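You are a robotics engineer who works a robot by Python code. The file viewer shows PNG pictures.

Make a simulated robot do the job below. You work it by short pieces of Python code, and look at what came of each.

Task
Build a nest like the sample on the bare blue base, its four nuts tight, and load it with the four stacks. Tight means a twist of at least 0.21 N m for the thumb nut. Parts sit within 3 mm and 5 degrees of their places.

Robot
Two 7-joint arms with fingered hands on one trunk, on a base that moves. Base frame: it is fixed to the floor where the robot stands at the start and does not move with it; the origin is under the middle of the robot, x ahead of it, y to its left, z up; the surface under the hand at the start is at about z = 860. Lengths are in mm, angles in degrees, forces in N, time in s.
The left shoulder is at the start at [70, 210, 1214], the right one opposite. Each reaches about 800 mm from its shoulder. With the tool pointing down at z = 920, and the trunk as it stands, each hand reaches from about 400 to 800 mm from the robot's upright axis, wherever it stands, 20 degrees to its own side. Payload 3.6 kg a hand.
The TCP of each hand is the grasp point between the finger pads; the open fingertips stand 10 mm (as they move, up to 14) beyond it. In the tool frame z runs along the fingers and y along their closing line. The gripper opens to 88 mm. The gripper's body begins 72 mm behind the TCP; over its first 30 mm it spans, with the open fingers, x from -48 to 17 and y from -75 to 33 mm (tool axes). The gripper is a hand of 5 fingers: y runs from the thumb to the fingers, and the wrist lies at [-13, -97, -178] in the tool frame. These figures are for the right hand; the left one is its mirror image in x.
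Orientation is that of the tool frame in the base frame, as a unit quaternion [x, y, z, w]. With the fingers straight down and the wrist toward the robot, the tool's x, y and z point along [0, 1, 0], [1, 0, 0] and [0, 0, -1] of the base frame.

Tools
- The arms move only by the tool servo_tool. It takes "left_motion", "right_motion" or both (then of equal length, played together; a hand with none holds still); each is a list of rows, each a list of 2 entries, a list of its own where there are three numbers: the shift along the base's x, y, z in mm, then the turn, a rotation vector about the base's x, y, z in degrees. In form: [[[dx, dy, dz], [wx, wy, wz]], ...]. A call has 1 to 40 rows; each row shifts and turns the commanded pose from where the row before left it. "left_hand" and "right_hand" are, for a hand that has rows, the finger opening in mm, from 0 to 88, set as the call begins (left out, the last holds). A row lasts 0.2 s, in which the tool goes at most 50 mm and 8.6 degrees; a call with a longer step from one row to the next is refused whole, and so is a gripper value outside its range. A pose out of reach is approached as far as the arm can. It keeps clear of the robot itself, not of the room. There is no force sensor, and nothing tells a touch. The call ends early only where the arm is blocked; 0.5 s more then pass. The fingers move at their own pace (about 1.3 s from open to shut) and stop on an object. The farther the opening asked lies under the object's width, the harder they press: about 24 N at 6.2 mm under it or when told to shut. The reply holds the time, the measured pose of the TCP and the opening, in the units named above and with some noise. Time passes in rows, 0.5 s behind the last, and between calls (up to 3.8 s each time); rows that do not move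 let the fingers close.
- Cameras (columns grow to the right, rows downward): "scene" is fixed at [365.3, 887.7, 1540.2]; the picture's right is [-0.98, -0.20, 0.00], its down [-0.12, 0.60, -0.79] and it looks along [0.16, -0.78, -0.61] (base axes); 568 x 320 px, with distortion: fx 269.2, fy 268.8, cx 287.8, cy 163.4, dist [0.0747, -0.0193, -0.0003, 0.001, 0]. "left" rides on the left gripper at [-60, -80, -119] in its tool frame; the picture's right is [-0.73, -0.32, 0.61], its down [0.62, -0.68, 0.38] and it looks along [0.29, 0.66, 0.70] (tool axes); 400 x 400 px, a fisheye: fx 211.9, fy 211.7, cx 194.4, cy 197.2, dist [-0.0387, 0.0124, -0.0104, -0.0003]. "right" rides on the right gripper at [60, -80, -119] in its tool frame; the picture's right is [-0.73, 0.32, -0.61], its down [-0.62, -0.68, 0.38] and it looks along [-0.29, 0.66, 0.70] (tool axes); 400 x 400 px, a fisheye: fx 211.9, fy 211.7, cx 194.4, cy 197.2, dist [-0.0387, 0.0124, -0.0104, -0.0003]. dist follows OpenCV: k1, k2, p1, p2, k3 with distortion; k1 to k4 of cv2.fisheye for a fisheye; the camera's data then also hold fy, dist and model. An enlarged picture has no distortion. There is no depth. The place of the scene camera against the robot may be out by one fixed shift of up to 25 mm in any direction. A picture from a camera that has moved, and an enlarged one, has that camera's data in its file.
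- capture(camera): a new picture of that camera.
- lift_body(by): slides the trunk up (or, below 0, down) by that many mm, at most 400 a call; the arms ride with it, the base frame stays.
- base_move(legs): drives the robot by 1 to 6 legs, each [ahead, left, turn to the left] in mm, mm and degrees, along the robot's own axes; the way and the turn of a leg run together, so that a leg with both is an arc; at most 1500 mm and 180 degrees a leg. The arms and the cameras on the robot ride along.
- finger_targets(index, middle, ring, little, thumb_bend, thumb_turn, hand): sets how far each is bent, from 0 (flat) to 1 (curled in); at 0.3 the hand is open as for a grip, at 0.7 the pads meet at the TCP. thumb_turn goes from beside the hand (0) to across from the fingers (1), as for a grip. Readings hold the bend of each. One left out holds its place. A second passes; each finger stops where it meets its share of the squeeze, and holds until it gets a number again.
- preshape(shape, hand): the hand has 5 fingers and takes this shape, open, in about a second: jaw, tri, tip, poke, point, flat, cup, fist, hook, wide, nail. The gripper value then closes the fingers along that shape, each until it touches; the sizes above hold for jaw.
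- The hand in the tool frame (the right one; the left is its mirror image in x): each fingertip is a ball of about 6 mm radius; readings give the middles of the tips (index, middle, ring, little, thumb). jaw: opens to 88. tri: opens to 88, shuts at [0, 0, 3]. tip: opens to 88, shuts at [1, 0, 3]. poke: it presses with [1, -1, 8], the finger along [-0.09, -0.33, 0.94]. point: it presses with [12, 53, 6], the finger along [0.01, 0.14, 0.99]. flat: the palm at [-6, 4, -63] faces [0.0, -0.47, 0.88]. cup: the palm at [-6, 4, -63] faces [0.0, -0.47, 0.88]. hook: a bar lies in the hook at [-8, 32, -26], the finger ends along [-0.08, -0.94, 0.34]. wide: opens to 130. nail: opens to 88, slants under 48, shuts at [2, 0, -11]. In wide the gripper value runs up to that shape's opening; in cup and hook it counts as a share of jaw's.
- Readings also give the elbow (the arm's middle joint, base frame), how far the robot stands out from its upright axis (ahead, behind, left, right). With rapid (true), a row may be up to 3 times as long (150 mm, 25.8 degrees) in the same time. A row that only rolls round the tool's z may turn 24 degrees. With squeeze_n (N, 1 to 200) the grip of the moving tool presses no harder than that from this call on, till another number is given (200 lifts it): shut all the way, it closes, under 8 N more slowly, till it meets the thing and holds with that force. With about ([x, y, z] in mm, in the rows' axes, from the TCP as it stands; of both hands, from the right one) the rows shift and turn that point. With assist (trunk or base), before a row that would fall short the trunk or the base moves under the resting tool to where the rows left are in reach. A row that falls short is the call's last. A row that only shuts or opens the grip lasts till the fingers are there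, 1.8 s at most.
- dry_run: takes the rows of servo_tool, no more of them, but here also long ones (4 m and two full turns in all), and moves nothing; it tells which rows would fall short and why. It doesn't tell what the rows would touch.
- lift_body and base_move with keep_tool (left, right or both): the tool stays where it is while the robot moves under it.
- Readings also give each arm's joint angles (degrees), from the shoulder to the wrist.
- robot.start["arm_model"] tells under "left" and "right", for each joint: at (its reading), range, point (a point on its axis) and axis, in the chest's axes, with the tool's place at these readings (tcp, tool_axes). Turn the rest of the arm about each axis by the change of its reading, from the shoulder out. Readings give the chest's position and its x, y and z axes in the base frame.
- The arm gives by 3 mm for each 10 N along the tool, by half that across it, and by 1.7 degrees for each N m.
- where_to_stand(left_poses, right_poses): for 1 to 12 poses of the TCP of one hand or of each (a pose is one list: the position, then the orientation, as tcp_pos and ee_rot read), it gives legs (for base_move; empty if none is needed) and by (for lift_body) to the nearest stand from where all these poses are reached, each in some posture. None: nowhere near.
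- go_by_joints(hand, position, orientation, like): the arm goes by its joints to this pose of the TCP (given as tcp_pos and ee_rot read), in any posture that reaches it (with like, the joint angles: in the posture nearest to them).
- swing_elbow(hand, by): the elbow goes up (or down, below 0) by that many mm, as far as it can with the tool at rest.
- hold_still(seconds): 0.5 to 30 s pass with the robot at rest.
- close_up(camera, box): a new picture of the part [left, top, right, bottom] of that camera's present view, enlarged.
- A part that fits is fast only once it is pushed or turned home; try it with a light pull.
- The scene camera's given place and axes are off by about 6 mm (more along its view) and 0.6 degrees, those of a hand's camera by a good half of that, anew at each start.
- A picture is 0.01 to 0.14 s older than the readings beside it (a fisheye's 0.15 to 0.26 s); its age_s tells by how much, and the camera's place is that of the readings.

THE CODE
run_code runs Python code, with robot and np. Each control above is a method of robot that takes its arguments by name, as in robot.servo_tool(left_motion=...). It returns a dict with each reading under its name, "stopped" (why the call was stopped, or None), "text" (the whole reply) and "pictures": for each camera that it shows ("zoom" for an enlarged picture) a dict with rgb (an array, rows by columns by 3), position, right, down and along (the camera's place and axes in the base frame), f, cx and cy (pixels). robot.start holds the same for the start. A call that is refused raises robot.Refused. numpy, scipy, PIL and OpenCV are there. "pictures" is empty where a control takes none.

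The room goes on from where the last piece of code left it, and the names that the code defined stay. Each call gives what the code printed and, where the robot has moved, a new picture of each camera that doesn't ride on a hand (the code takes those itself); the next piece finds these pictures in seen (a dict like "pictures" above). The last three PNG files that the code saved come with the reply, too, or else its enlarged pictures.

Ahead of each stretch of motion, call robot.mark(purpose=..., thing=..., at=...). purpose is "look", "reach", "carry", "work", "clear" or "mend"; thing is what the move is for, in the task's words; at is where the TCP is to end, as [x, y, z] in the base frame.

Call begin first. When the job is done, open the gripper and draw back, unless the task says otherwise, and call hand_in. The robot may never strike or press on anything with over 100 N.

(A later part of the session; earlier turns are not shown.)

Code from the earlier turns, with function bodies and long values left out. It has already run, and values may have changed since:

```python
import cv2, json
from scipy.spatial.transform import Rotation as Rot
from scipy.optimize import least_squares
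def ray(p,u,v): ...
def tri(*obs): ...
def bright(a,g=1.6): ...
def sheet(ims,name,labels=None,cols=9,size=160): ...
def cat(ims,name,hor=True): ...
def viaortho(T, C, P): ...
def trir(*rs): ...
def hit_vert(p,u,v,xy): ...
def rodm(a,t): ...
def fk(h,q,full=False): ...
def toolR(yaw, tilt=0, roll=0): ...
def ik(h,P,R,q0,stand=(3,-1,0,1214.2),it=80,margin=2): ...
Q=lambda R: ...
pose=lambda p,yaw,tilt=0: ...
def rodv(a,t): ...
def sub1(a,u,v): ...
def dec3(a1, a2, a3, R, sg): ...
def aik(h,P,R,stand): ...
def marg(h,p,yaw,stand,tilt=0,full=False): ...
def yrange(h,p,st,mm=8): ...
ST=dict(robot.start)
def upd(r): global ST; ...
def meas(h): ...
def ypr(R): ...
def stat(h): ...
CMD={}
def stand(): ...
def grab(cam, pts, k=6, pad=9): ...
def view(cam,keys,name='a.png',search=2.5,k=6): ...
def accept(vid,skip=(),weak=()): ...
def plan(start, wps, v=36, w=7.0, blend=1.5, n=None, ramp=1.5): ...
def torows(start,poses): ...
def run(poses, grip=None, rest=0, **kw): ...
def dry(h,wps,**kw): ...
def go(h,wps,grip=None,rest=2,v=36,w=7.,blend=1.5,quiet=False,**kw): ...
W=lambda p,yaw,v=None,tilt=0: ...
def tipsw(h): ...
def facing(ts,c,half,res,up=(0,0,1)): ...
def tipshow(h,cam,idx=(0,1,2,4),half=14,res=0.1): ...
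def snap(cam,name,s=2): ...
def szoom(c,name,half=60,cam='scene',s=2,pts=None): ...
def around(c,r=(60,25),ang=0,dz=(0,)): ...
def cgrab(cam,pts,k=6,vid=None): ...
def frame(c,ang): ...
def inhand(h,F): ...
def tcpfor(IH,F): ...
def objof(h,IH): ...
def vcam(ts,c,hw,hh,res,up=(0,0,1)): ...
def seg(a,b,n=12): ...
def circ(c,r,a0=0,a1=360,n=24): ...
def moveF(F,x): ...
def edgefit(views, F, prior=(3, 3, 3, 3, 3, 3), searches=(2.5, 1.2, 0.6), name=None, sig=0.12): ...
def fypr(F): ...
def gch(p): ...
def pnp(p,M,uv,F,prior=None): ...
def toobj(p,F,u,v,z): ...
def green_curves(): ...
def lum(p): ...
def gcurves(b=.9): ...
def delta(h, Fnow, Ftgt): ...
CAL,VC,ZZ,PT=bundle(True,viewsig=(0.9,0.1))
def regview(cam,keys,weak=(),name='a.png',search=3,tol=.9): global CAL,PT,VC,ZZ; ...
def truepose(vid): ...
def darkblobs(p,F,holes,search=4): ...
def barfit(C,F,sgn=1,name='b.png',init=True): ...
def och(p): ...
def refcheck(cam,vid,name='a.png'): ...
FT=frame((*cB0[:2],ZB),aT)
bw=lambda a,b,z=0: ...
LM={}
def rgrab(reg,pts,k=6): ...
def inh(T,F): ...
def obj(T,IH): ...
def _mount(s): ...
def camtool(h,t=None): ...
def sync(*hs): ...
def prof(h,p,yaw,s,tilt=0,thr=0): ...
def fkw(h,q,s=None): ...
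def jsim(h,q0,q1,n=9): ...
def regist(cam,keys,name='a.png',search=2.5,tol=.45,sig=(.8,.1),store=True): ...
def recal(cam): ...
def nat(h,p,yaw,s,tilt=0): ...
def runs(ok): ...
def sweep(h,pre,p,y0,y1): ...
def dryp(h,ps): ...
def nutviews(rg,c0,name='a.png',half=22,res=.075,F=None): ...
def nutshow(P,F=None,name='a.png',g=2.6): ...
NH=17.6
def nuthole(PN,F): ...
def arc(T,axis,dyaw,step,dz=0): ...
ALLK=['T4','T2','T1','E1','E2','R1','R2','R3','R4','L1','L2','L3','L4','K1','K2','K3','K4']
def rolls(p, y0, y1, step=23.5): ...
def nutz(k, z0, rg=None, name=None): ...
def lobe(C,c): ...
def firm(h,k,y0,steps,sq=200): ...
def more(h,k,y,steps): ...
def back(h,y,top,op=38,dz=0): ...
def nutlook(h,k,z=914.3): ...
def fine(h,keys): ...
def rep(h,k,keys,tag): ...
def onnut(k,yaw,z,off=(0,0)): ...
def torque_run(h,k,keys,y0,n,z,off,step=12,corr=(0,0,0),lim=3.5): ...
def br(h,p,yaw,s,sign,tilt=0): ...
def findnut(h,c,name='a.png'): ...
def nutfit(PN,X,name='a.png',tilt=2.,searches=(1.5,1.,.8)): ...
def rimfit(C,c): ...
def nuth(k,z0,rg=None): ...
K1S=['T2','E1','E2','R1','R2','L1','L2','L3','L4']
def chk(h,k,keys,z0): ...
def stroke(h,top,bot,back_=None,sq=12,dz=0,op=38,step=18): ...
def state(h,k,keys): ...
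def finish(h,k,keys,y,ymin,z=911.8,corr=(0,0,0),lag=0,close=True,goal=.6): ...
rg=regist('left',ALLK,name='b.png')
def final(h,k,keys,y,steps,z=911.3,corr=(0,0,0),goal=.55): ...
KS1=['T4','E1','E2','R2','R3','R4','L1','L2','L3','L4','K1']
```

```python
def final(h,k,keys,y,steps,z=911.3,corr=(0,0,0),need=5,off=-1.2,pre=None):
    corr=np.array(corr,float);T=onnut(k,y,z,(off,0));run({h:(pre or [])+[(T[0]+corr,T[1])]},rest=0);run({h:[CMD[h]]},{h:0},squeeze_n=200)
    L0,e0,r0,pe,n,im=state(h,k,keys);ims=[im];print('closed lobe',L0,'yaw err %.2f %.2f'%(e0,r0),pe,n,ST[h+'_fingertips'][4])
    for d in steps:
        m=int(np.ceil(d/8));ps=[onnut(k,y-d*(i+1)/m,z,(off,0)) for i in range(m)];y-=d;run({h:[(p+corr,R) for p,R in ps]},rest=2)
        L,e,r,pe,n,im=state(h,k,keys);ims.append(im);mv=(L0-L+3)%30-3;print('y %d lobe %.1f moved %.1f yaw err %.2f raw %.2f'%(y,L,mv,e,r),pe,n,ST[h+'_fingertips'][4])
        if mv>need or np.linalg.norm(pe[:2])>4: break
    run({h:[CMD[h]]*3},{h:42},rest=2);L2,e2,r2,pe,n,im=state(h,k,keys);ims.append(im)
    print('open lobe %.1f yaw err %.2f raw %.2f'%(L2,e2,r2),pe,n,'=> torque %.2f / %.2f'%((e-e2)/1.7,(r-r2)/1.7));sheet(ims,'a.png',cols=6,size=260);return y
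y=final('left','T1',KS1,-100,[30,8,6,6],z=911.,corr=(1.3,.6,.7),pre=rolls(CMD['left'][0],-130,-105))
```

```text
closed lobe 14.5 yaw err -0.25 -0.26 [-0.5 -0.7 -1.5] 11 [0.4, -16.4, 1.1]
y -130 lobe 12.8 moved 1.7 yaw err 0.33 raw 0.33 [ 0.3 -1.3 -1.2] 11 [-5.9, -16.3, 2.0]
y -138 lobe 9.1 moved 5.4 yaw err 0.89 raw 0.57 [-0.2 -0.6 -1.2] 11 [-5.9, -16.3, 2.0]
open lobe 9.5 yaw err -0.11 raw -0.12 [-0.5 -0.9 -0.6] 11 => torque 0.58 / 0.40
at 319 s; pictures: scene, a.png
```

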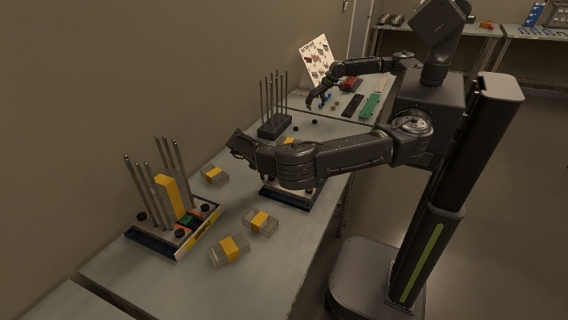

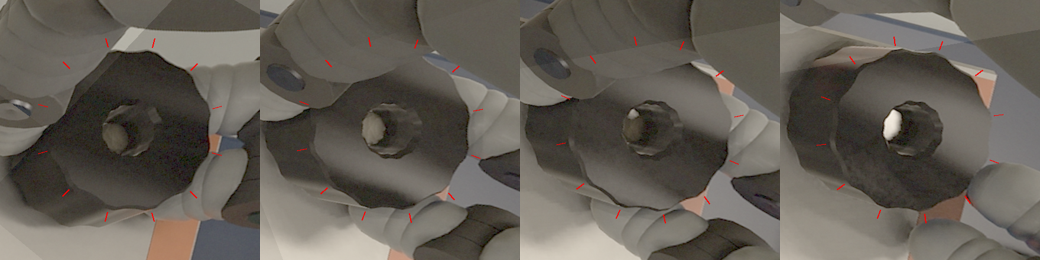

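```python
robot.mark(purpose='clear',thing='thumb nut',at=[520,540,950])
sync('left');p=CMD['left'][0];wp=[W(p+[0,0,40],-136,18),W((540,330,985),-80),W((520,545,960),-25)]
d=dry('left',wp)
if 'fall short' not in d['text']: go('left',wp,rest=0,v=42,w=8)
robot.mark(purpose='reach',thing='thumb nut',at=[462,-360,872])
r=upd(robot.preshape(shape='tri',hand='right'));print(ST['right_fingertips']);sync('right')
a=nuth('T1',913.2);print(a[:3])
P=findnut('right',PT['N4']);print(P,PT['N4'],CMD['right'][0]);snap('right','b.png')
```

```text
20 every row is in reach
left fingertips at the last pose, as now bent (base frame): [[541.0, 527.0, 957.0], [547.0, 541.0, 957.0], [523.0, 567.0, 1007.0], [526.0, 577.0, 1012.0], [494.0, 558.0, 958.0]]
left t 323.3 tcp [519.7 546.7 960.5] ypr [-25.3  -0.2   0.1] cmd [520. 545. 960.] [-25.  -0.   0.] gap 43.0 q [108.4, 114.7, -106.2, 96.1, 102.1, -59.6, -34.2] elb [149.0, 552.4, 1136.5]
[[7.2, 48.9, 2.4], [-6.5, 49.4, 2.6], [-21.5, -6.7, -42.5], [-30.4, -7.5, -48.5], [-0.3, -50.2, 0.6]]
(913.21, 0.07, 9.0)
[ 462.4 -358.5  875.4] [ 462.2 -359.4  875.4] [ 462.5 -359.8  947.1]
at 324 s; pictures: scene, a.png, b.png
```

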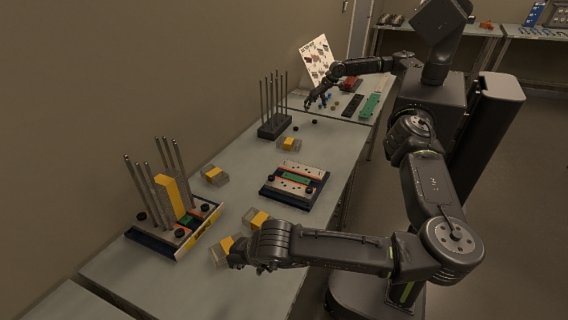

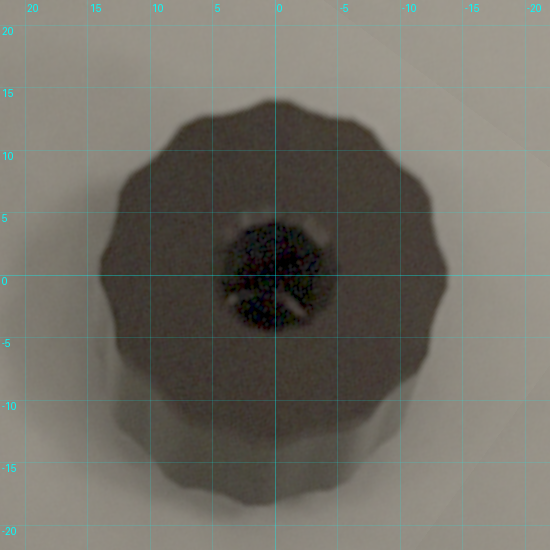

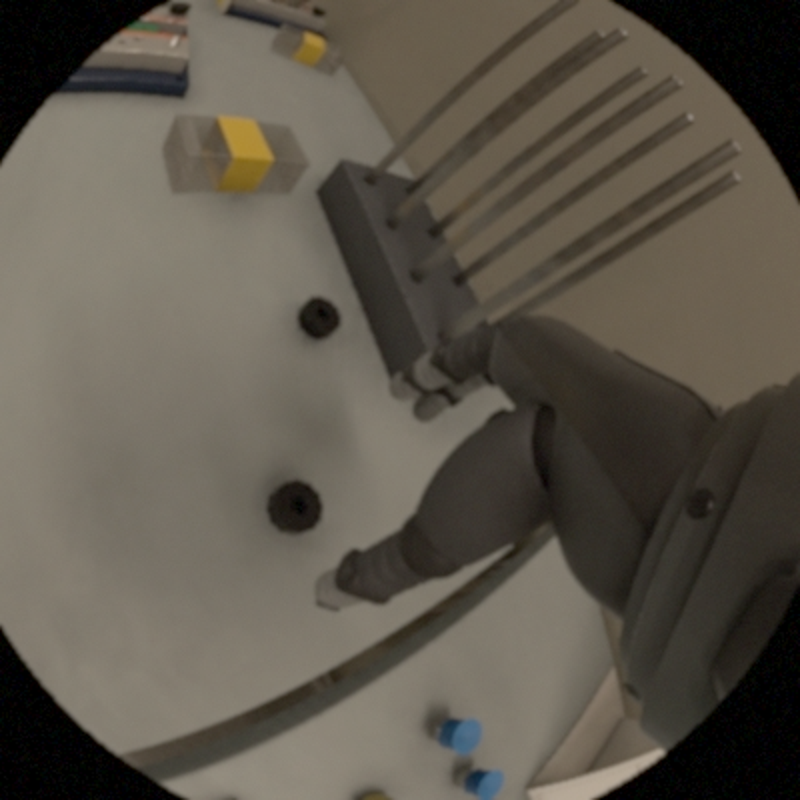

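```python
yN=25;pg=np.array([P[0]+.3,P[1]+.2,871.3])
go('right',[W(pg+[0,0,28],yN,20),W(pg,yN,12)],grip=42,rest=1,blend=1)
go('right',[W(pg,yN)],grip=0,rest=0,squeeze_n=12);print(ST['right_fingertips'])
pT=LM['T4'][0];pc=np.array([*pT[:2],913.])
for top,bot in((175,-20),(170,-10),(165,0),(160,0),(150,10)):
    wp=[W(pg+[0,0,30],yN+3,15),W(pg+[-10,110,85],50),W((pT[0]+5,pT[1]-30,955),top-12),W((*pT[:2],pT[2]+14+5),top,12)]
    t=dryp('right',wp+[(pc,toolR(top))]+rolls(pc,top,bot,21)+rolls(pc,bot,top,21)+rolls(pc,top,bot,21));print(top,bot,t)
    if 'short' not in t: break
```

```text
right t 326.1 tcp [ 462.2 -359.   870.4] ypr [24.9  0.2  0.1] cmd [ 462.7 -358.3  871.3] [25. -0.  0.] gap 41.4 q [60.8, 73.8, -78.7, 103.7, 85.8, -39.0, -12.4] elb [99.7, -466.2, 1123.5]
right t 326.9 tcp [ 462.2 -359.   870.4] ypr [24.9  0.2  0.1] cmd [ 462.7 -358.3  871.3] [25. -0.  0.] gap 26.2 q [60.9, 73.8, -78.7, 103.8, 85.8, -39.1, -12.4] elb [99.7, -466.2, 1123.5]
[[6.7, 17.7, 3.1], [-7.7, 17.2, 3.7], [-20.6, -5.9, -46.1], [-30.3, -7.7, -52.2], [0.2, -20.5, 1.6]]
175 -20 every row is in reach
at 327 s; pictures: scene
```

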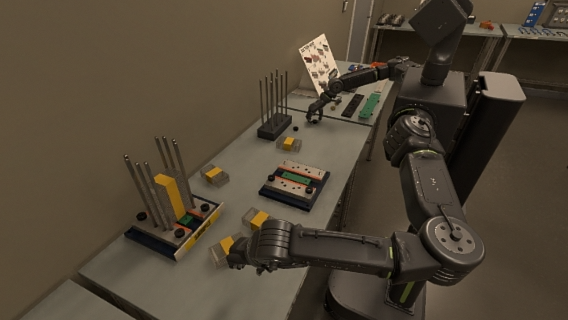

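```python
top,bot=170,-12
robot.mark(purpose='carry',thing='thumb nut',at=[391,96,916])
wp=[W(pg+[0,0,30],yN+3,15),W(pg+[-10,110,85],50),W((pT[0]+5,pT[1]-30,955),top-12),W((*pT[:2],pT[2]+14+5),top,12)]
run({'right':[CMD['right']]*2+plan(CMD['right'],wp,36,8)},rest=4);stat('right');print(ST['right_fingertips'])
rg=regist('right',[k for k in ALLK if k not in('T1','T4')],name='b.png');T=rg['tool'];c0=T[0]+T[1]@[0,0,-2.6];PN=nutviews(rg,c0);X,e=nuthole(PN,frame(c0,0));print(X,e,pT,T[1].T@(X-T[0]));nutshow(PN,frame(X,0))
```

```text
right t 333.1 tcp [389.2  96.3 927.8] ypr [169.6   0.1  -0.1] cmd [391.   95.8 927.9] [170.  -0.   0.] gap 20.8 q [93.3, -6.7, -106.2, 82.1, 133.1, -80.8, -104.4] elb [380.1, -171.8, 1182.0]
[[8.6, 15.3, 2.8], [-6.9, 13.9, 2.7], [-21.1, -3.3, -54.7], [-30.6, -5.0, -59.8], [-0.1, -17.9, 2.1]]
reg right [-1.66, -1.3, 1.08, 0.01, -0.05, 0.04] {'E1': 0.22, 'E2': 0.05, 'R1': 0.12, 'R2': 0.09, 'R3': 0.21, 'R4': 0.25, 'L1': 0.04, 'L2': 0.05, 'L3': 0.06, 'L4': 0.07, 'K4': 0.15}
[389.   95.1 930.3] [2.2 2.2] [391.   95.8 908.9] [-0.7 -1.  -3. ]
at 333 s; pictures: scene, b.png, a.png
```

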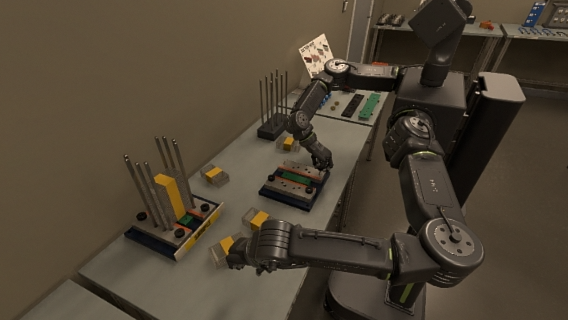

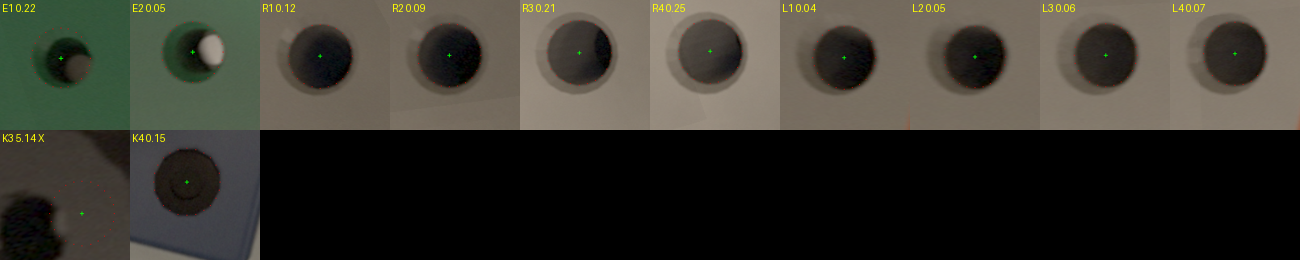

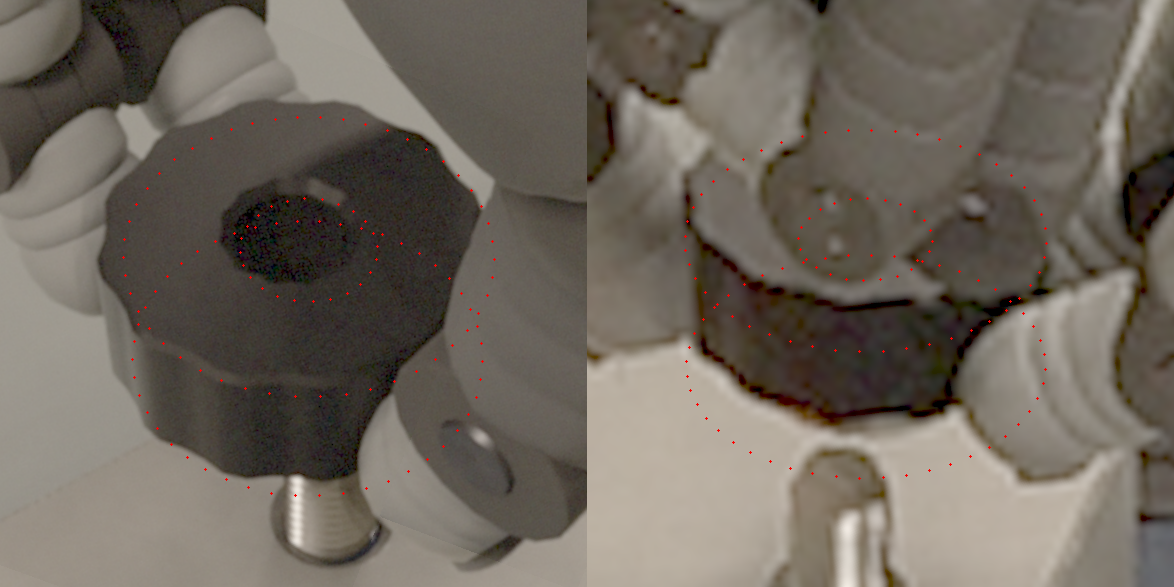

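```python
X,e=tri((PN[0],288,238),(PN[1],284,192));print(X,e);F=nutfit(PN,X,searches=(1.,.8));print(F[0],fypr(F),T[1].T@(F[0]-T[0]),pT)
```

```text
[388.8  93.1 933.2] [0.1 0.1]
fit [0.42, 0.21, 0.78, 0.06, 0.57, 0.0] med 0.25 rms 0.4
[389.2  93.3 934. ] [0.0, 0.57, 0.06] [ 1.2 -1.5 -6.7] [391.   95.8 908.9]
at 333 s; pictures: a.png
```

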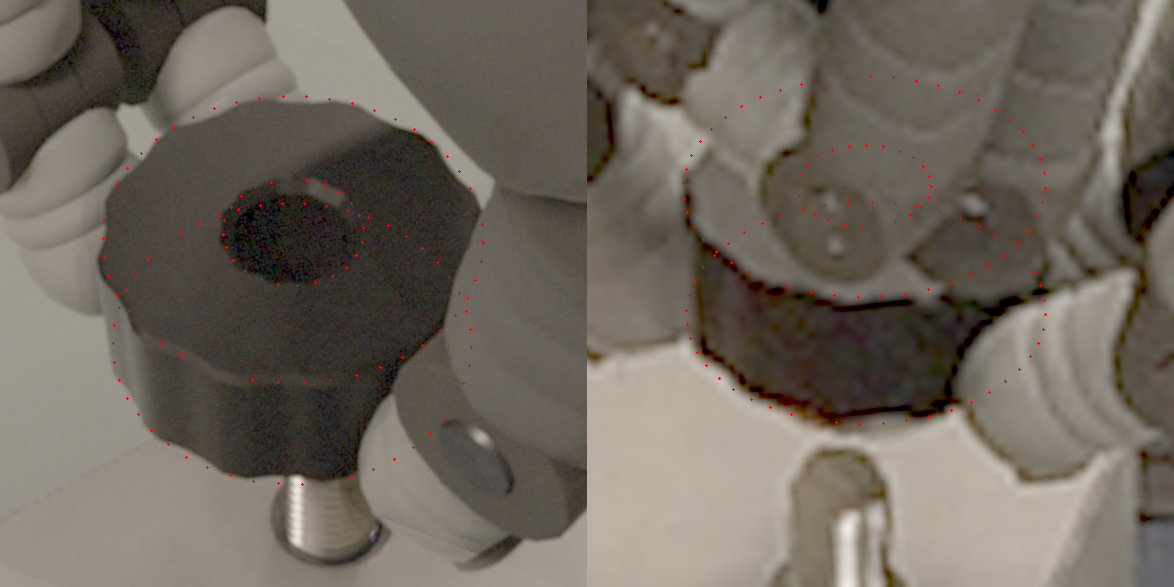

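```python
Xn=np.array([389.0,93.2,933.6]);CMD['right']=T;IH=inh(T,frame(Xn,0));t1=tcpfor(IH,frame(pT+[0,0,NH+2],0));t2=tcpfor(IH,frame((*pT[:2],917.8),0))
go('right',[(t1[0],t1[1],2.5),(t1[0],t1[1],2.5)],rest=2,blend=.5)
K4S=['E1','E2','R1','R2','R3','R4','L1','L2','L3','L4','K4']
rg=regist('right',K4S,name=None);Fn=obj(rg['tool'],IH);print(Fn[0]);recal('right');rg2=regist('right',K4S,name=None)
CMD['right']=(rg2['tool'][0],rg2['tool'][1]);IH=inh(rg2['tool'],Fn);t2=tcpfor(IH,frame((*pT[:2],917.8),0));t1=tcpfor(IH,frame(pT+[0,0,NH+.5],0))
go('right',[(t1[0],t1[1],1.5),(t2[0],t2[1],2.6)],rest=3,blend=.5)
rg=regist('right',K4S,name=None);Fn=obj(rg['tool'],IH);b=nuth('T4',918.8,rg);print(rg['tool'][0],Fn[0],b[:3]);nutshow(nutviews(rg,Fn[0]),frame((*pT[:2],b[0]),0))
```

```text
right t 334.4 tcp [391.2  99.2 921.3] ypr [169.6   0.2   0. ] cmd [390.   97.3 922.2] [169.8   0.1   0. ] gap 20.8 q [92.5, -7.4, -106.4, 80.9, 132.7, -80.9, -104.8] elb [377.9, -169.6, 1180.1]
reg right [-1.11, -1.47, -0.51, -0.01, -0.05, 0.02] {'E1': 0.27, 'E2': 0.07, 'R1': 0.12, 'R2': 0.12, 'R3': 0.24, 'R4': 0.23, 'L1': 0.07, 'L2': 0.09, 'L3': 0.03, 'L4': 0.09, 'K4': 0.19}
[390.8  95.6 928.1]
right cal [-1.92, -2.08, -0.53, -0.12, -0.08, -0.02] view dev rms [0.74, 0.91, 0.57, 0.03, 0.03, 0.03] 8
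reg right [-0.77, -1.09, -0.65, -0.01, -0.05, 0.01] {'E1': 0.29, 'E2': 0.1, 'R1': 0.11, 'R2': 0.12, 'R3': 0.18, 'R4': 0.24, 'L1': 0.08, 'L2': 0.09, 'L3': 0.04, 'L4': 0.09, 'K4': 0.19}
right t 336.0 tcp [391.4  98.1 911.7] ypr [169.9  -0.1  -0.1] cmd [390.3  97.6 911.4] [169.8   0.1   0. ] gap 20.8 q [91.4, -7.7, -107.0, 80.3, 131.5, -80.3, -105.2] elb [381.4, -166.5, 1172.2]
reg right [-0.1, -2.05, -0.27, -0.05, -0.04, -0.0] {'E1': 0.31, 'E2': 0.1, 'R1': 0.13, 'R2': 0.11, 'R3': 0.17, 'R4': 0.26, 'L1': 0.08, 'L2': 0.12, 'L3': 0.01, 'L4': 0.1, 'K4': 0.18}
[390.5  97.8 911.8] [391.1  96.  918.3] (918.81, 0.07, 22.9)
at 336 s; pictures: scene, a.png
```

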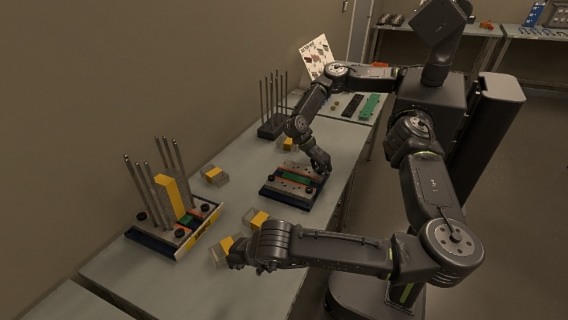

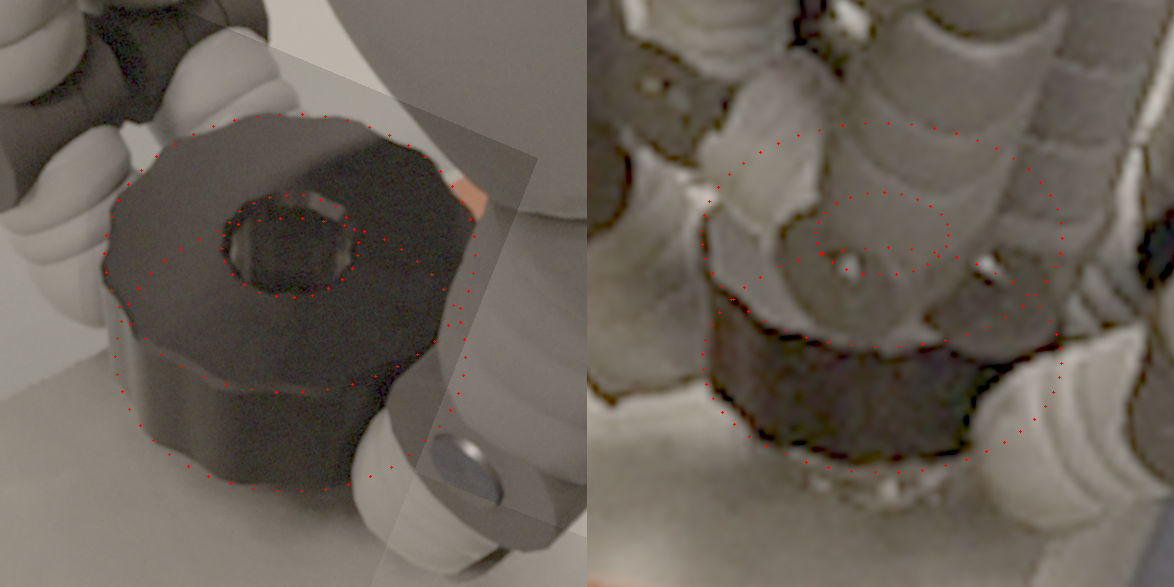

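```python
robot.mark(purpose='work',thing='thumb nut',at=[391,96,912])
CMD['right']=(rg['tool'][0]-[0,0,.4],CMD['right'][1])
run({'right':arc(CMD['right'],pT,-180,8.5,-.5)},rest=0)
pc=np.array([*pT[:2],913.3]);run({'right':[CMD['right'],(pc,toolR(-5))]+rolls(pc,-5,170,21)},{'right':38},rest=1)
ims=chk('right','T4',K4S,918.2)
for i in range(2):
    stroke('right',170,-12,170);ims+=chk('right','T4',K4S,917.5-.65*i)[:1]
cat(ims,'a.png')
```

```text
tool err [ 0.3  1.2 -0.4] z 912.9 hand (918.06, 0.11, 25.3) scene (916.39, 0.23, 16.7)
gap 22.0 19.3 end err [ 1.6  0.2 -0.7] t 353.8
tool err [ 0.1  1.1 -0.1] z 913.2 hand (917.45, 0.11, 25.2) scene (916.89, 0.18, 24.4)
gap 21.1 19.4 end err [1.3 1.6 0.4] t 363.2
tool err [0.2 0.  0.5] z 913.8 hand (916.85, 0.09, 25.5) scene (915.8, 0.2, 26.6)
at 363 s; pictures: scene, a.png
```

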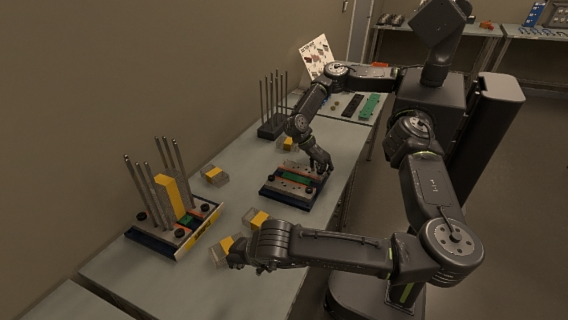

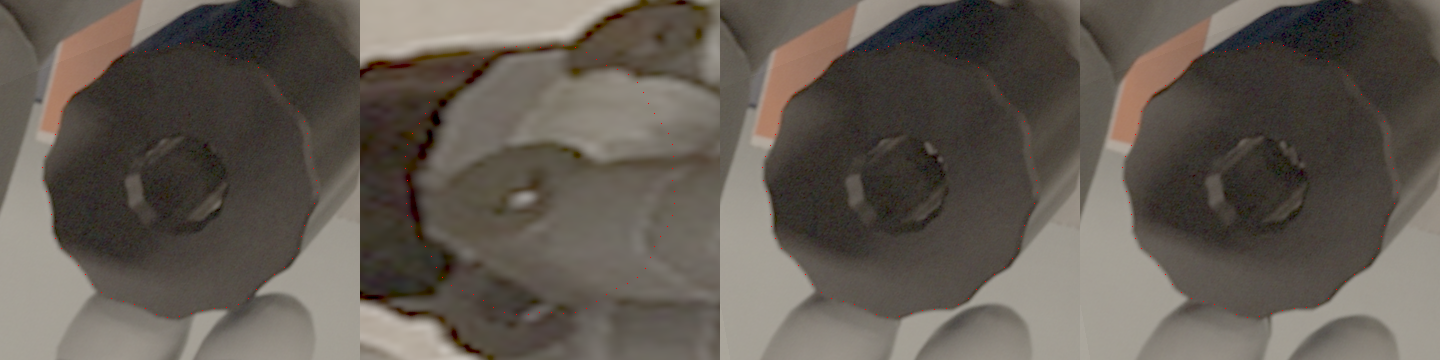

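```python
ims=[]
for i in range(4):
    stroke('right',170,-12,170,dz=-.4);ims+=chk('right','T4',K4S,916.2-.62*i)[:1]
cat(ims,'a.png')
```

```text
gap 20.9 19.3 end err [1.  0.9 0.2] t 372.0
tool err [ 0.4 -0.6 -0.2] z 912.7 hand (916.25, 0.09, 26.6) scene (914.98, 0.23, 27.5)
gap 23.8 20.6 end err [ 0.9  0.1 -1. ] t 380.5
tool err [ 0.2 -0.1  0.2] z 912.7 hand (915.68, 0.05, 28.3) scene (914.6, 0.29, 27.6)
gap 22.0 19.4 end err [ 0.1  0.9 -0. ] t 389.3
tool err [ 0.2 -0.3  0.3] z 912.4 hand (915.05, 0.05, 26.2) scene (914.73, 0.09, 29.5)
gap 21.9 20.3 end err [ 1.7 -0.5  0.2] t 398.1
tool err [-0.  -0.6 -0.4] z 911.3 hand (914.39, 0.1, 25.4) scene (912.18, 0.48, 10.7)
at 398 s; pictures: scene, a.png
```

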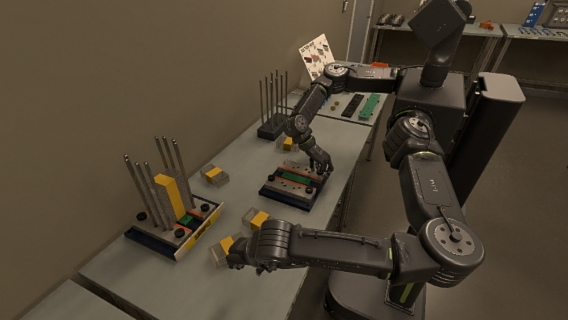

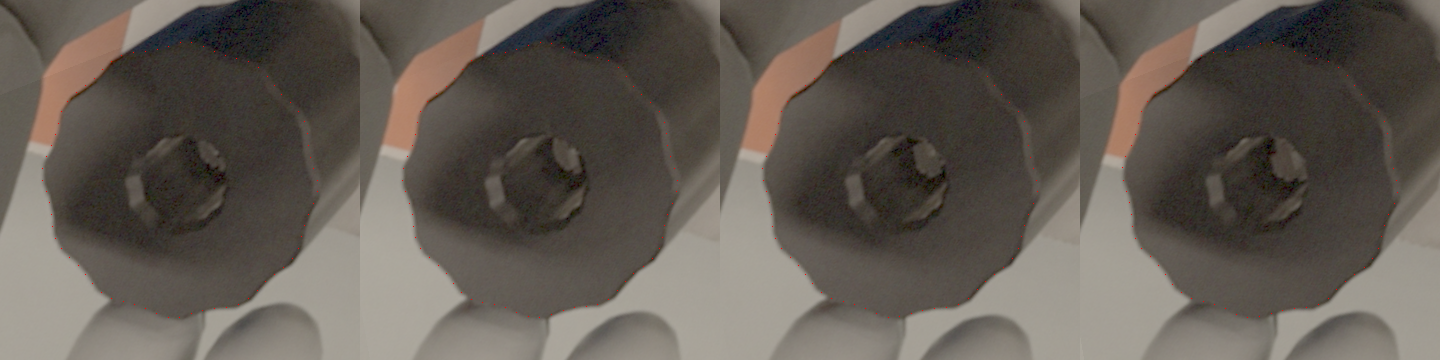

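```python
stroke('right',170,-12,170);chk('right','T4',K4S,913.8)
def seat(h,k,keys,y,ymin,first,sq=14):
    run({h:[CMD[h]]},{h:0},squeeze_n=sq);p0=CMD[h][0];L0,im=nutlook(h,k,913.8);L0=L0[0];ims=[im];lag=0;d=first
    while y>ymin:
        d=min(d,y-ymin);run({h:rolls(p0,y,y-d,14)},rest=1);y-=d;L,im=nutlook(h,k,913.8);L=L[0];ims.append(im);miss=(L-(L0-d)+5)%30-5;L0=L
        lag=lag+miss if(miss>3 or lag>3) else 0;print('y',y,'lobe',L,'miss %.1f lag %.1f'%(miss,lag),camtool(h)[0]-p0,ST[h+'_fingertips'][4]);d=18
        if lag>9: break
    sheet(ims[-8:],'a.png',cols=8,size=220);return y,lag
y,lag=seat('right','T4',K4S,170,20,45)
```

```text
gap 21.7 21.1 end err [ 0.6  1.1 -0.9] t 406.9
tool err [0.1 0.1 0. ] z 911.7 hand (913.8, 0.01, 27.5) scene (912.98, 0.02, 27.8)
y 125 lobe 16.1 miss 4.0 lag 4.0 [ 0.3  1.5 -0.4] [0.0, -16.9, 2.4]
y 107 lobe 1.6 miss 3.5 lag 7.5 [0.7 1.4 0.8] [-0.9, -17.3, 2.4]
y 89 lobe 20.3 miss 6.7 lag 14.2 [-0.6  1.4 -0.4] [0.8, -17.3, 2.7]
at 413 s; pictures: scene, a.png
```

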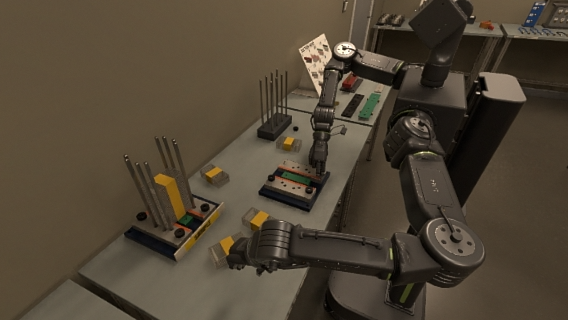

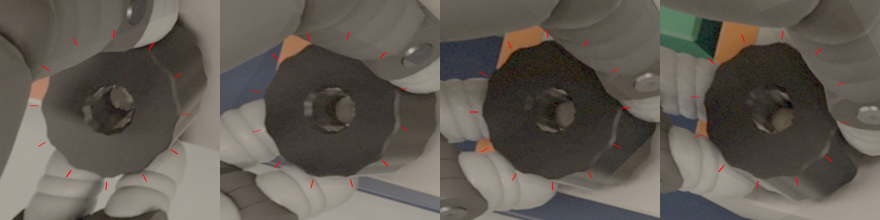

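```python
def twist(h,k,keys,y,steps,lag=0,maxlag=33):
    run({h:[CMD[h]]},{h:0},squeeze_n=200);p0=CMD[h][0]
    L0,e0,r0,pe,n,im=state(h,k,keys);ims=[im];print('closed lobe',L0,'yaw err %.2f %.2f'%(e0,r0),pe,n,ST[h+'_fingertips'][4])
    for d in steps:
        m=int(np.ceil(d/8));run({h:[(p0,toolR(y-d*(i+1)/m)) for i in range(m)]},rest=2);y-=d
        L,e,r,pe,n,im=state(h,k,keys);ims.append(im);mv=(L0-L+3)%30-3;L0=L;lag+=d-mv;print('y %d lobe %.1f moved %.1f lag %.1f yaw err %.2f raw %.2f'%(y,L,mv,lag,e,r),pe,n,ST[h+'_fingertips'][4])
        if lag>maxlag or np.linalg.norm(pe[:2])>4: break
    sheet(ims,'a.png',cols=6,size=260);return y,lag,(e,r)
def release(h,k,keys,er):
    run({h:[CMD[h]]*3},{h:42},rest=2);L2,e2,r2,pe,n,im=state(h,k,keys)
    print('open lobe %.1f yaw err %.2f raw %.2f'%(L2,e2,r2),pe,n,'=> torque %.2f / %.2f'%((er[0]-e2)/1.7,(er[1]-r2)/1.7))
K4B=['E1','E2','R1','R2','R3','R4','L1','L2','L3','L4','K4','K3']
y,lag,er=twist('right','T4',K4B,y,[14,10,8,8,6],lag)
```

```text
closed lobe 21.1 yaw err -0.04 0.07 [-1.7  0.6 -0.4] 8 [1.6, -15.2, 1.6]
y 75 lobe 13.3 moved 7.8 lag 20.4 yaw err 1.11 raw 0.39 [-2.   1.9 -0.8] 4 [-0.4, -16.5, 1.3]
y 65 lobe 14.3 moved -1.0 lag 31.4 yaw err -0.35 raw 0.19 [-2.9  2.7  1.9] 3 [-2.6, -16.9, 2.4]
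y 57 lobe 14.6 moved -0.3 lag 39.7 yaw err 0.40 raw 0.30 [-0.9  0.9 -1.1] 5 [-3.6, -17.0, 2.2]
at 416 s; pictures: scene, a.png
```

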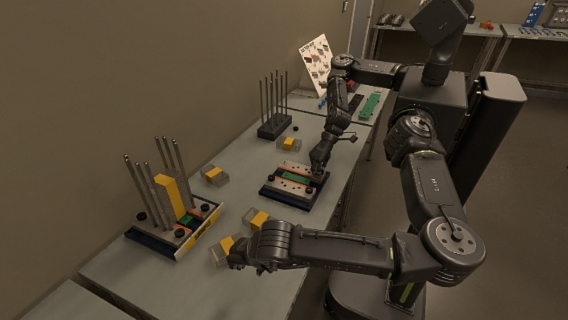

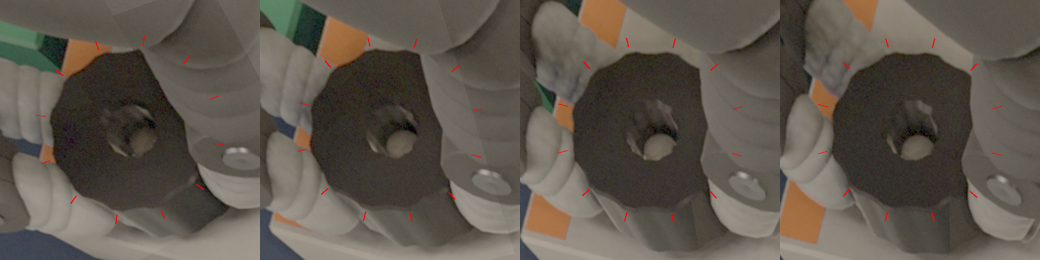

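```python
def more2(h,k,y,steps,L0):
    p0=CMD[h][0];ims=[]
    for d in steps:
        m=int(np.ceil(d/8));run({h:[(p0,toolR(y-d*(i+1)/m)) for i in range(m)]},rest=2);y-=d
        L,im=nutlook(h,k,913.8);T=camtool(h);ims.append(im);mv=(L0-L[0]+3)%30-3;print('y %d lobe %.1f moved total %.1f raw %.2f'%(y,L[0],mv,(ypr(T[1])[0]-y+180)%360-180),T[0]-p0,[ST[h+'_fingertips'][i] for i in(0,1,4)])
        if mv>5 or np.linalg.norm((T[0]-p0)[:2])>4.5: break
    sheet(ims,'a.png',cols=6,size=300);return y
y=more2('right','T4',y,[7,6],14.3)
```

```text
y 50 lobe 10.1 moved total 4.2 raw 0.13 [-0.7  1.5  0.2] [[8.3, 12.8, 2.7], [-8.0, 16.1, 2.7], [-2.3, -16.7, 2.0]]
y 44 lobe 3.5 moved total 10.8 raw 0.41 [ 1.   3.4 -0.4] [[6.9, 13.4, 4.3], [-8.6, 15.2, 2.9], [-2.3, -16.7, 2.0]]
at 418 s; pictures: scene, a.png
```

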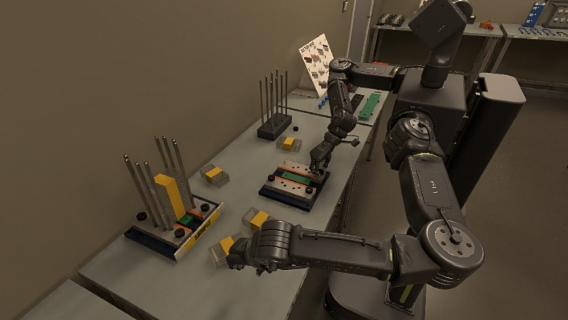

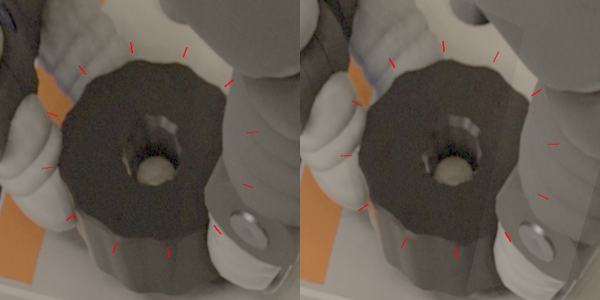

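```python
def more3(h,k,y,n,L0,d=5,goal=.75):
    p0=CMD[h][0];ims=[]
    for i in range(n):
        run({h:[(p0,toolR(y-d))]},rest=2);y-=d
        L,im=nutlook(h,k,913.8);T=camtool(h);ims.append(im);mv=(L0-L[0]+3)%30-3;L0=L[0];r=(ypr(T[1])[0]-y+180)%360-180;r2=(ypr(meas(h)[1])[0]-y+180)%360-180
        print('y %d lobe %.1f moved %.1f raw %.2f %.2f'%(y,L[0],mv,r,r2),T[0]-p0,[ST[h+'_fingertips'][i] for i in(0,1,4)])
        if (r+r2)/2>goal or np.linalg.norm((T[0]-p0)[:2])>5: break
    sheet(ims,'a.png',cols=6,size=300);return y
y=more3('right','T4',y,3,3.5)
```

```text
y 39 lobe 4.0 moved -0.5 raw -0.63 -0.44 [7.6 2.3 1.1] [[8.6, 8.5, 2.5], [-5.6, 9.4, 2.4], [14.7, 9.1, -7.9]]
at 423 s; pictures: scene, a.png
```

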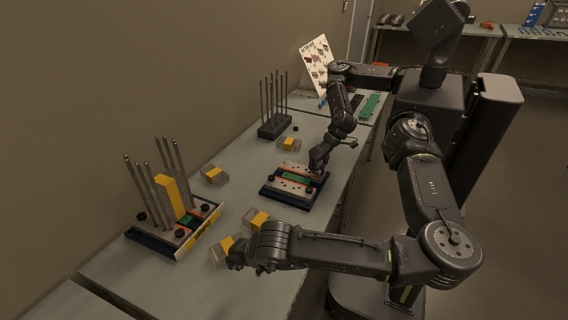

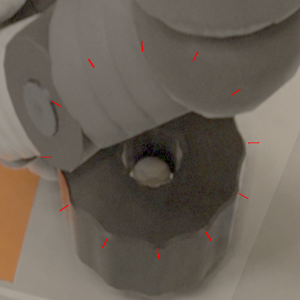

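```python
def handmask(h):
    m=np.zeros((400,400),np.uint8);cv2.circle(m,(194,197),205,255,-1)
    poly=np.array([(0,185),(60,160),(130,145),(185,165),(225,205),(240,300),(215,320),(100,320),(85,400),(0,400)])
    if h=='right': poly[:,0]=390-poly[:,0];poly[[0,-1],0]=400
    cv2.fillPoly(m,[poly],0);return m
def imrot(h,a,b):
    # rotation of the camera from picture a to b (degrees about world axes), by tracked features
    ga,gb=[cv2.resize(cv2.cvtColor(bright(p['rgb'],1.8),cv2.COLOR_RGB2GRAY),None,fx=2,fy=2,interpolation=cv2.INTER_CUBIC) for p in(a,b)]
    gb=np.clip(gb*(ga.mean()/gb.mean()),0,255).astype(np.uint8)
    f=cv2.goodFeaturesToTrack(cv2.GaussianBlur(ga,(0,0),1.5),250,.01,12,mask=cv2.resize(handmask(h),(800,800)));g,s,e=cv2.calcOpticalFlowPyrLK(ga,gb,f,None,winSize=(21,21),maxLevel=3)
    X=[];D=[]
    for u,v,ok in zip(f[:,0],g[:,0],s[:,0]):
        if not ok: continue
        o,d=ray(a,*((u+.5)/2-.5));t=(875-o[2])/d[2] if d[2]<-.05 else 1500;P=o+d*t
        if (P-FT[0])@FT[1][:,0]<-170: t=1500
        X.append(d*min(t,1500));D.append(ray(a,*((v+.5)/2-.5))[1])
    X=np.array(X);D=np.array(D)
    def res(x):
        q=X-x[:3];return ((q/np.linalg.norm(q,axis=1)[:,None])-D@Rot.from_rotvec(np.radians(x[3:])).as_matrix().T).ravel()*212/.15
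    s=least_squares(res,np.zeros(6),loss='cauchy');return s.x,len(X)
def tighten(h,k,y,amount,z=911.2,corr=(0,0,0),off=-1.,pre=None,sq=200):
    corr=np.array(corr,float);T=onnut(k,y,z,(off,0));run({h:(pre or [])+[(T[0]+corr,T[1])]},rest=1);L0,i0=nutlook(h,k,913.8);print('at',camtool(h)[0]-T[0])
    run({h:[CMD[h]]},{h:0},squeeze_n=sq);m=int(np.ceil(amount/8));ps=[onnut(k,y-amount*(i+1)/m,z,(off,0)) for i in range(m)];y-=amount
    run({h:[CMD[h]]+[(p+corr,R) for p,R in ps]},rest=2);a=robot.capture(camera=h)['pictures'][h];L1,i1=nutlook(h,k,913.8);tips=[ST[h+'_fingertips'][i] for i in(0,1,4)]
    run({h:[CMD[h]]*3},{h:42},rest=2);b=robot.capture(camera=h)['pictures'][h];L2,i2=nutlook(h,k,913.8);x,n=imrot(h,a,b)
    raw=ypr(camtool(h,a)[1])[0]-ypr(camtool(h,b)[1])[0]
    print('lobes',L0[0],L1[0],L2[0],'moved %.1f'%((L0[0]-L2[0]+3)%30-3),'tips',tips,'release move',np.round(x,2).tolist(),n,'=> torque %.2f (pictures) %.2f (readings)'%(-x[5]/1.7,raw/1.7));sheet([i0,i1,i2],'a.png',size=330);return y
run({'right':[CMD['right']]*4},{'right':40},rest=0)
y=tighten('right','T4',80,42,z=911.,corr=(.3,-.8,0),pre=rolls(CMD['right'][0],39,76,20))
```

```text
at [ 2.1 -0.1  1.3]
lobes 4.0 3.8 4.1 moved -0.1 tips [[10.4, 15.5, 2.9], [-7.0, 5.7, 1.2], [-3.6, -12.7, 0.5]] release move [-3.39, 2.88, 1.52, 0.02, 0.16, 0.49] 250 => torque -0.29 (pictures) -0.24 (readings)
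at 436 s; pictures: scene, a.png
```

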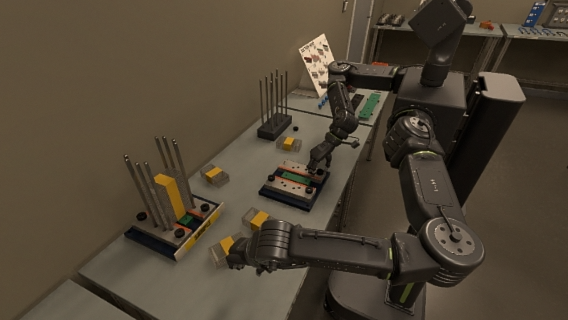

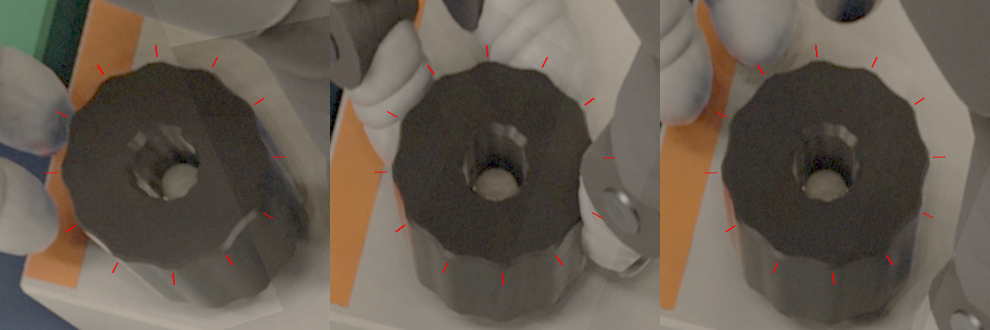

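```python
def nutintool(h,k):
    c=np.array([*LM[k][0][:2],913.4]);C=cgrab(h,around(c,(16,16),0,(0,-15)));P,ph=rimfit(C,c);T=camtool(h);return T[1].T@(P-T[0]),ph,P-c
def tighten(h,k,y,steps,z=911.2,off=(-1.,0),pre=None,grip=14,need=6):
    T=onnut(k,y,z,off);run({h:(pre or [])+[T]},rest=2);q,ph,dP=nutintool(h,k);print('nut in tool',q,'map shift',dP)
    corr=T[1]@(q-[off[0],off[1],z-913.4]);corr[2]*=.7
    run({h:[(T[0]+corr,T[1])]},{h:30},rest=1);q,L0,dP=nutintool(h,k);print('nut in tool',q,'corr',corr);ims=[]
    run({h:[CMD[h]]},{h:grip},squeeze_n=200);print('gap',ST[h+'_finger_gap'],[ST[h+'_fingertips'][i] for i in(0,1,4)])
    for d in steps:
        m=int(np.ceil(d/8));ps=[onnut(k,y-d*(i+1)/m,z,off) for i in range(m)];y-=d;run({h:[(p+corr,R) for p,R in ps]},rest=1)
        a=robot.capture(camera=h)['pictures'][h];L,im=nutlook(h,k,913.8);ims.append(im);mv=(L0-L[0]+3)%30-3;Tt=camtool(h,a);e=Tt[1].T@(Tt[0]-CMD[h][0]+corr)
        print('y %d moved %.1f raw %.2f'%(y,mv,(ypr(Tt[1])[0]-y+180)%360-180),'tool-frame err',e,[ST[h+'_fingertips'][i] for i in(0,1,4)])
        if mv>need: break
    run({h:[CMD[h]]});a=robot.capture(camera=h)['pictures'][h]
    run({h:[CMD[h]]*3},{h:42},rest=2);b=robot.capture(camera=h)['pictures'][h];L2,i2=nutlook(h,k,913.8);x,n=imrot(h,a,b);raw=ypr(camtool(h,a)[1])[0]-ypr(camtool(h,b)[1])[0]
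    print('moved %.1f'%((L0-L2[0]+3)%30-3),'release move (tool)',CMD[h][1].T@x[:3],np.round(x[3:],2).tolist(),'=> torque %.2f (pictures) %.2f (readings)'%(-x[5]/1.7,raw/1.7));sheet(ims+[i2],'a.png',size=280);return y
y=tighten('right','T4',88,[28,8,7,6],z=911.,off=(-1.,-.8),pre=rolls(CMD['right'][0],38,83,20))
```

```text
nut in tool [ 1.3 -0.8 -2.3] map shift [-0.8  1.5  0. ]
nut in tool [-1.6 -0.1 -1.5] corr [-2.3  0.1 -0. ]
gap 17.9 [[7.0, 15.2, 3.1], [-8.1, 15.8, 2.7], [0.4, -17.3, 1.6]]
y 60 moved 1.4 raw -0.12 tool-frame err [ 3.6 -0.5  0.3] [[8.1, 12.1, 1.9], [-6.4, 17.3, 3.0], [-3.1, -16.2, 1.9]]
y 52 moved -0.0 raw 0.24 tool-frame err [ 3.5 -1.   0.5] [[8.1, 12.1, 1.9], [-6.4, 17.3, 3.0], [-1.9, -17.6, 1.7]]
y 45 moved -1.1 raw -0.16 tool-frame err [ 5.   2.9 -1.1] [[7.2, 8.8, 2.4], [-7.4, 15.5, 3.6], [10.9, 2.2, -2.6]]
y 39 moved -0.1 raw -0.59 tool-frame err [ 5.5  2.1 -3. ] [[6.8, 10.6, 2.9], [-7.4, 15.5, 3.6], [12.6, -1.1, -2.6]]
moved -0.2 release move (tool) [-4.3 -1.9  2.2] [-0.46, 0.18, 0.1] => torque -0.06 (pictures) -0.12 (readings)
at 446 s; pictures: scene, a.png
```

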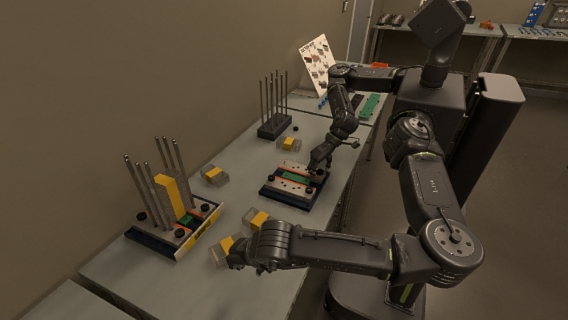

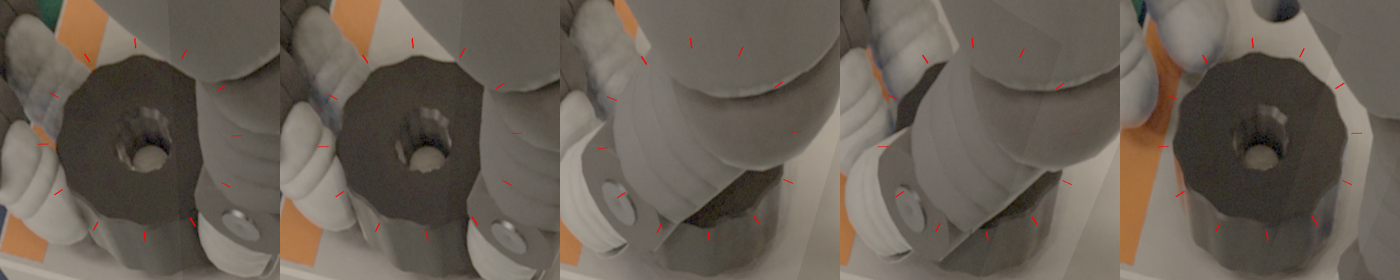

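```python
def tighten(h,k,y,steps,z=911.2,off=(-1.,0),pre=None,grip=0,need=5,xlim=2.6,rawgoal=9):
    T=onnut(k,y,z,off);run({h:(pre or [])+[T]},rest=2);q,ph,dP=nutintool(h,k);print('nut in tool',q,'map shift',dP)
    corr=T[1]@(q-[off[0],off[1],z-913.4]);corr[2]*=.7
    run({h:[(T[0]+corr,T[1])]},rest=1);q,L0,dP=nutintool(h,k);r0=(ypr(camtool(h)[1])[0]-y+180)%360-180;print('nut in tool',q,'corr',corr,'phase',(L0-y)%30,'raw',round(r0,2));ims=[]
    run({h:[CMD[h]]},{h:grip},squeeze_n=200);print('gap',ST[h+'_finger_gap'],[ST[h+'_fingertips'][i] for i in(0,1,4)])
    for d in steps:
        m=int(np.ceil(d/8));ps=[onnut(k,y-d*(i+1)/m,z,off) for i in range(m)];y-=d;run({h:[(p+corr,R) for p,R in ps]},rest=2)
        a=robot.capture(camera=h)['pictures'][h];L,im=nutlook(h,k,913.8);ims.append(im);mv=(L0-L[0]+3)%30-3;q,_,_=nutintool(h,k);r=(ypr(camtool(h,a)[1])[0]-y+180)%360-180
        print('y %d moved %.1f raw %.2f'%(y,mv,r),'nut in tool',q,[ST[h+'_fingertips'][i] for i in(0,1,4)])
        if mv>need or abs(q[0]-off[0])>xlim or r-r0>rawgoal: break
    run({h:[CMD[h]]*3},{h:42},rest=2);b=robot.capture(camera=h)['pictures'][h];L2,i2=nutlook(h,k,913.8);x,n=imrot(h,a,b);raw=ypr(camtool(h,a)[1])[0]-ypr(camtool(h,b)[1])[0]
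    print('moved %.1f'%((L0-L2[0]+3)%30-3),'release move (tool)',CMD[h][1].T@x[:3],np.round(x[3:],2).tolist(),'=> torque %.2f (pictures) %.2f (readings)'%(-x[5]/1.7,raw/1.7));sheet(ims+[i2],'a.png',size=280);return y
y=tighten('right','T4',100,[25,6,5],z=910.8,off=(.5,-.8),pre=rolls(CMD['right'][0],39,95,20),rawgoal=.7)
```

```text
nut in tool [ 1.2 -0.6 -2.4] map shift [-0.5  0.9  0. ]
nut in tool [ 1.4 -0.5 -2.7] corr [-0.7  0.1 -0.1] phase 23.96292050436469 raw -0.14
gap 18.0 [[7.8, 15.2, 3.7], [-8.3, 15.4, 3.9], [1.5, -17.0, 1.8]]
y 75 moved 0.2 raw -0.05 nut in tool [ 1.1 -0.2 -3.3] [[7.9, 15.9, 2.9], [-10.3, 13.2, 2.7], [-4.5, -15.7, 1.8]]
y 69 moved -0.0 raw -0.13 nut in tool [ 4.1 -1.9 -4.1] [[7.4, 14.8, 3.7], [-6.2, 12.8, 1.3], [-3.5, -15.2, 1.9]]
moved -0.5 release move (tool) [ 2.1 -0.1 -0.1] [-0.09, 0.06, -0.27] => torque 0.16 (pictures) 0.10 (readings)
at 455 s; pictures: scene, a.png
```

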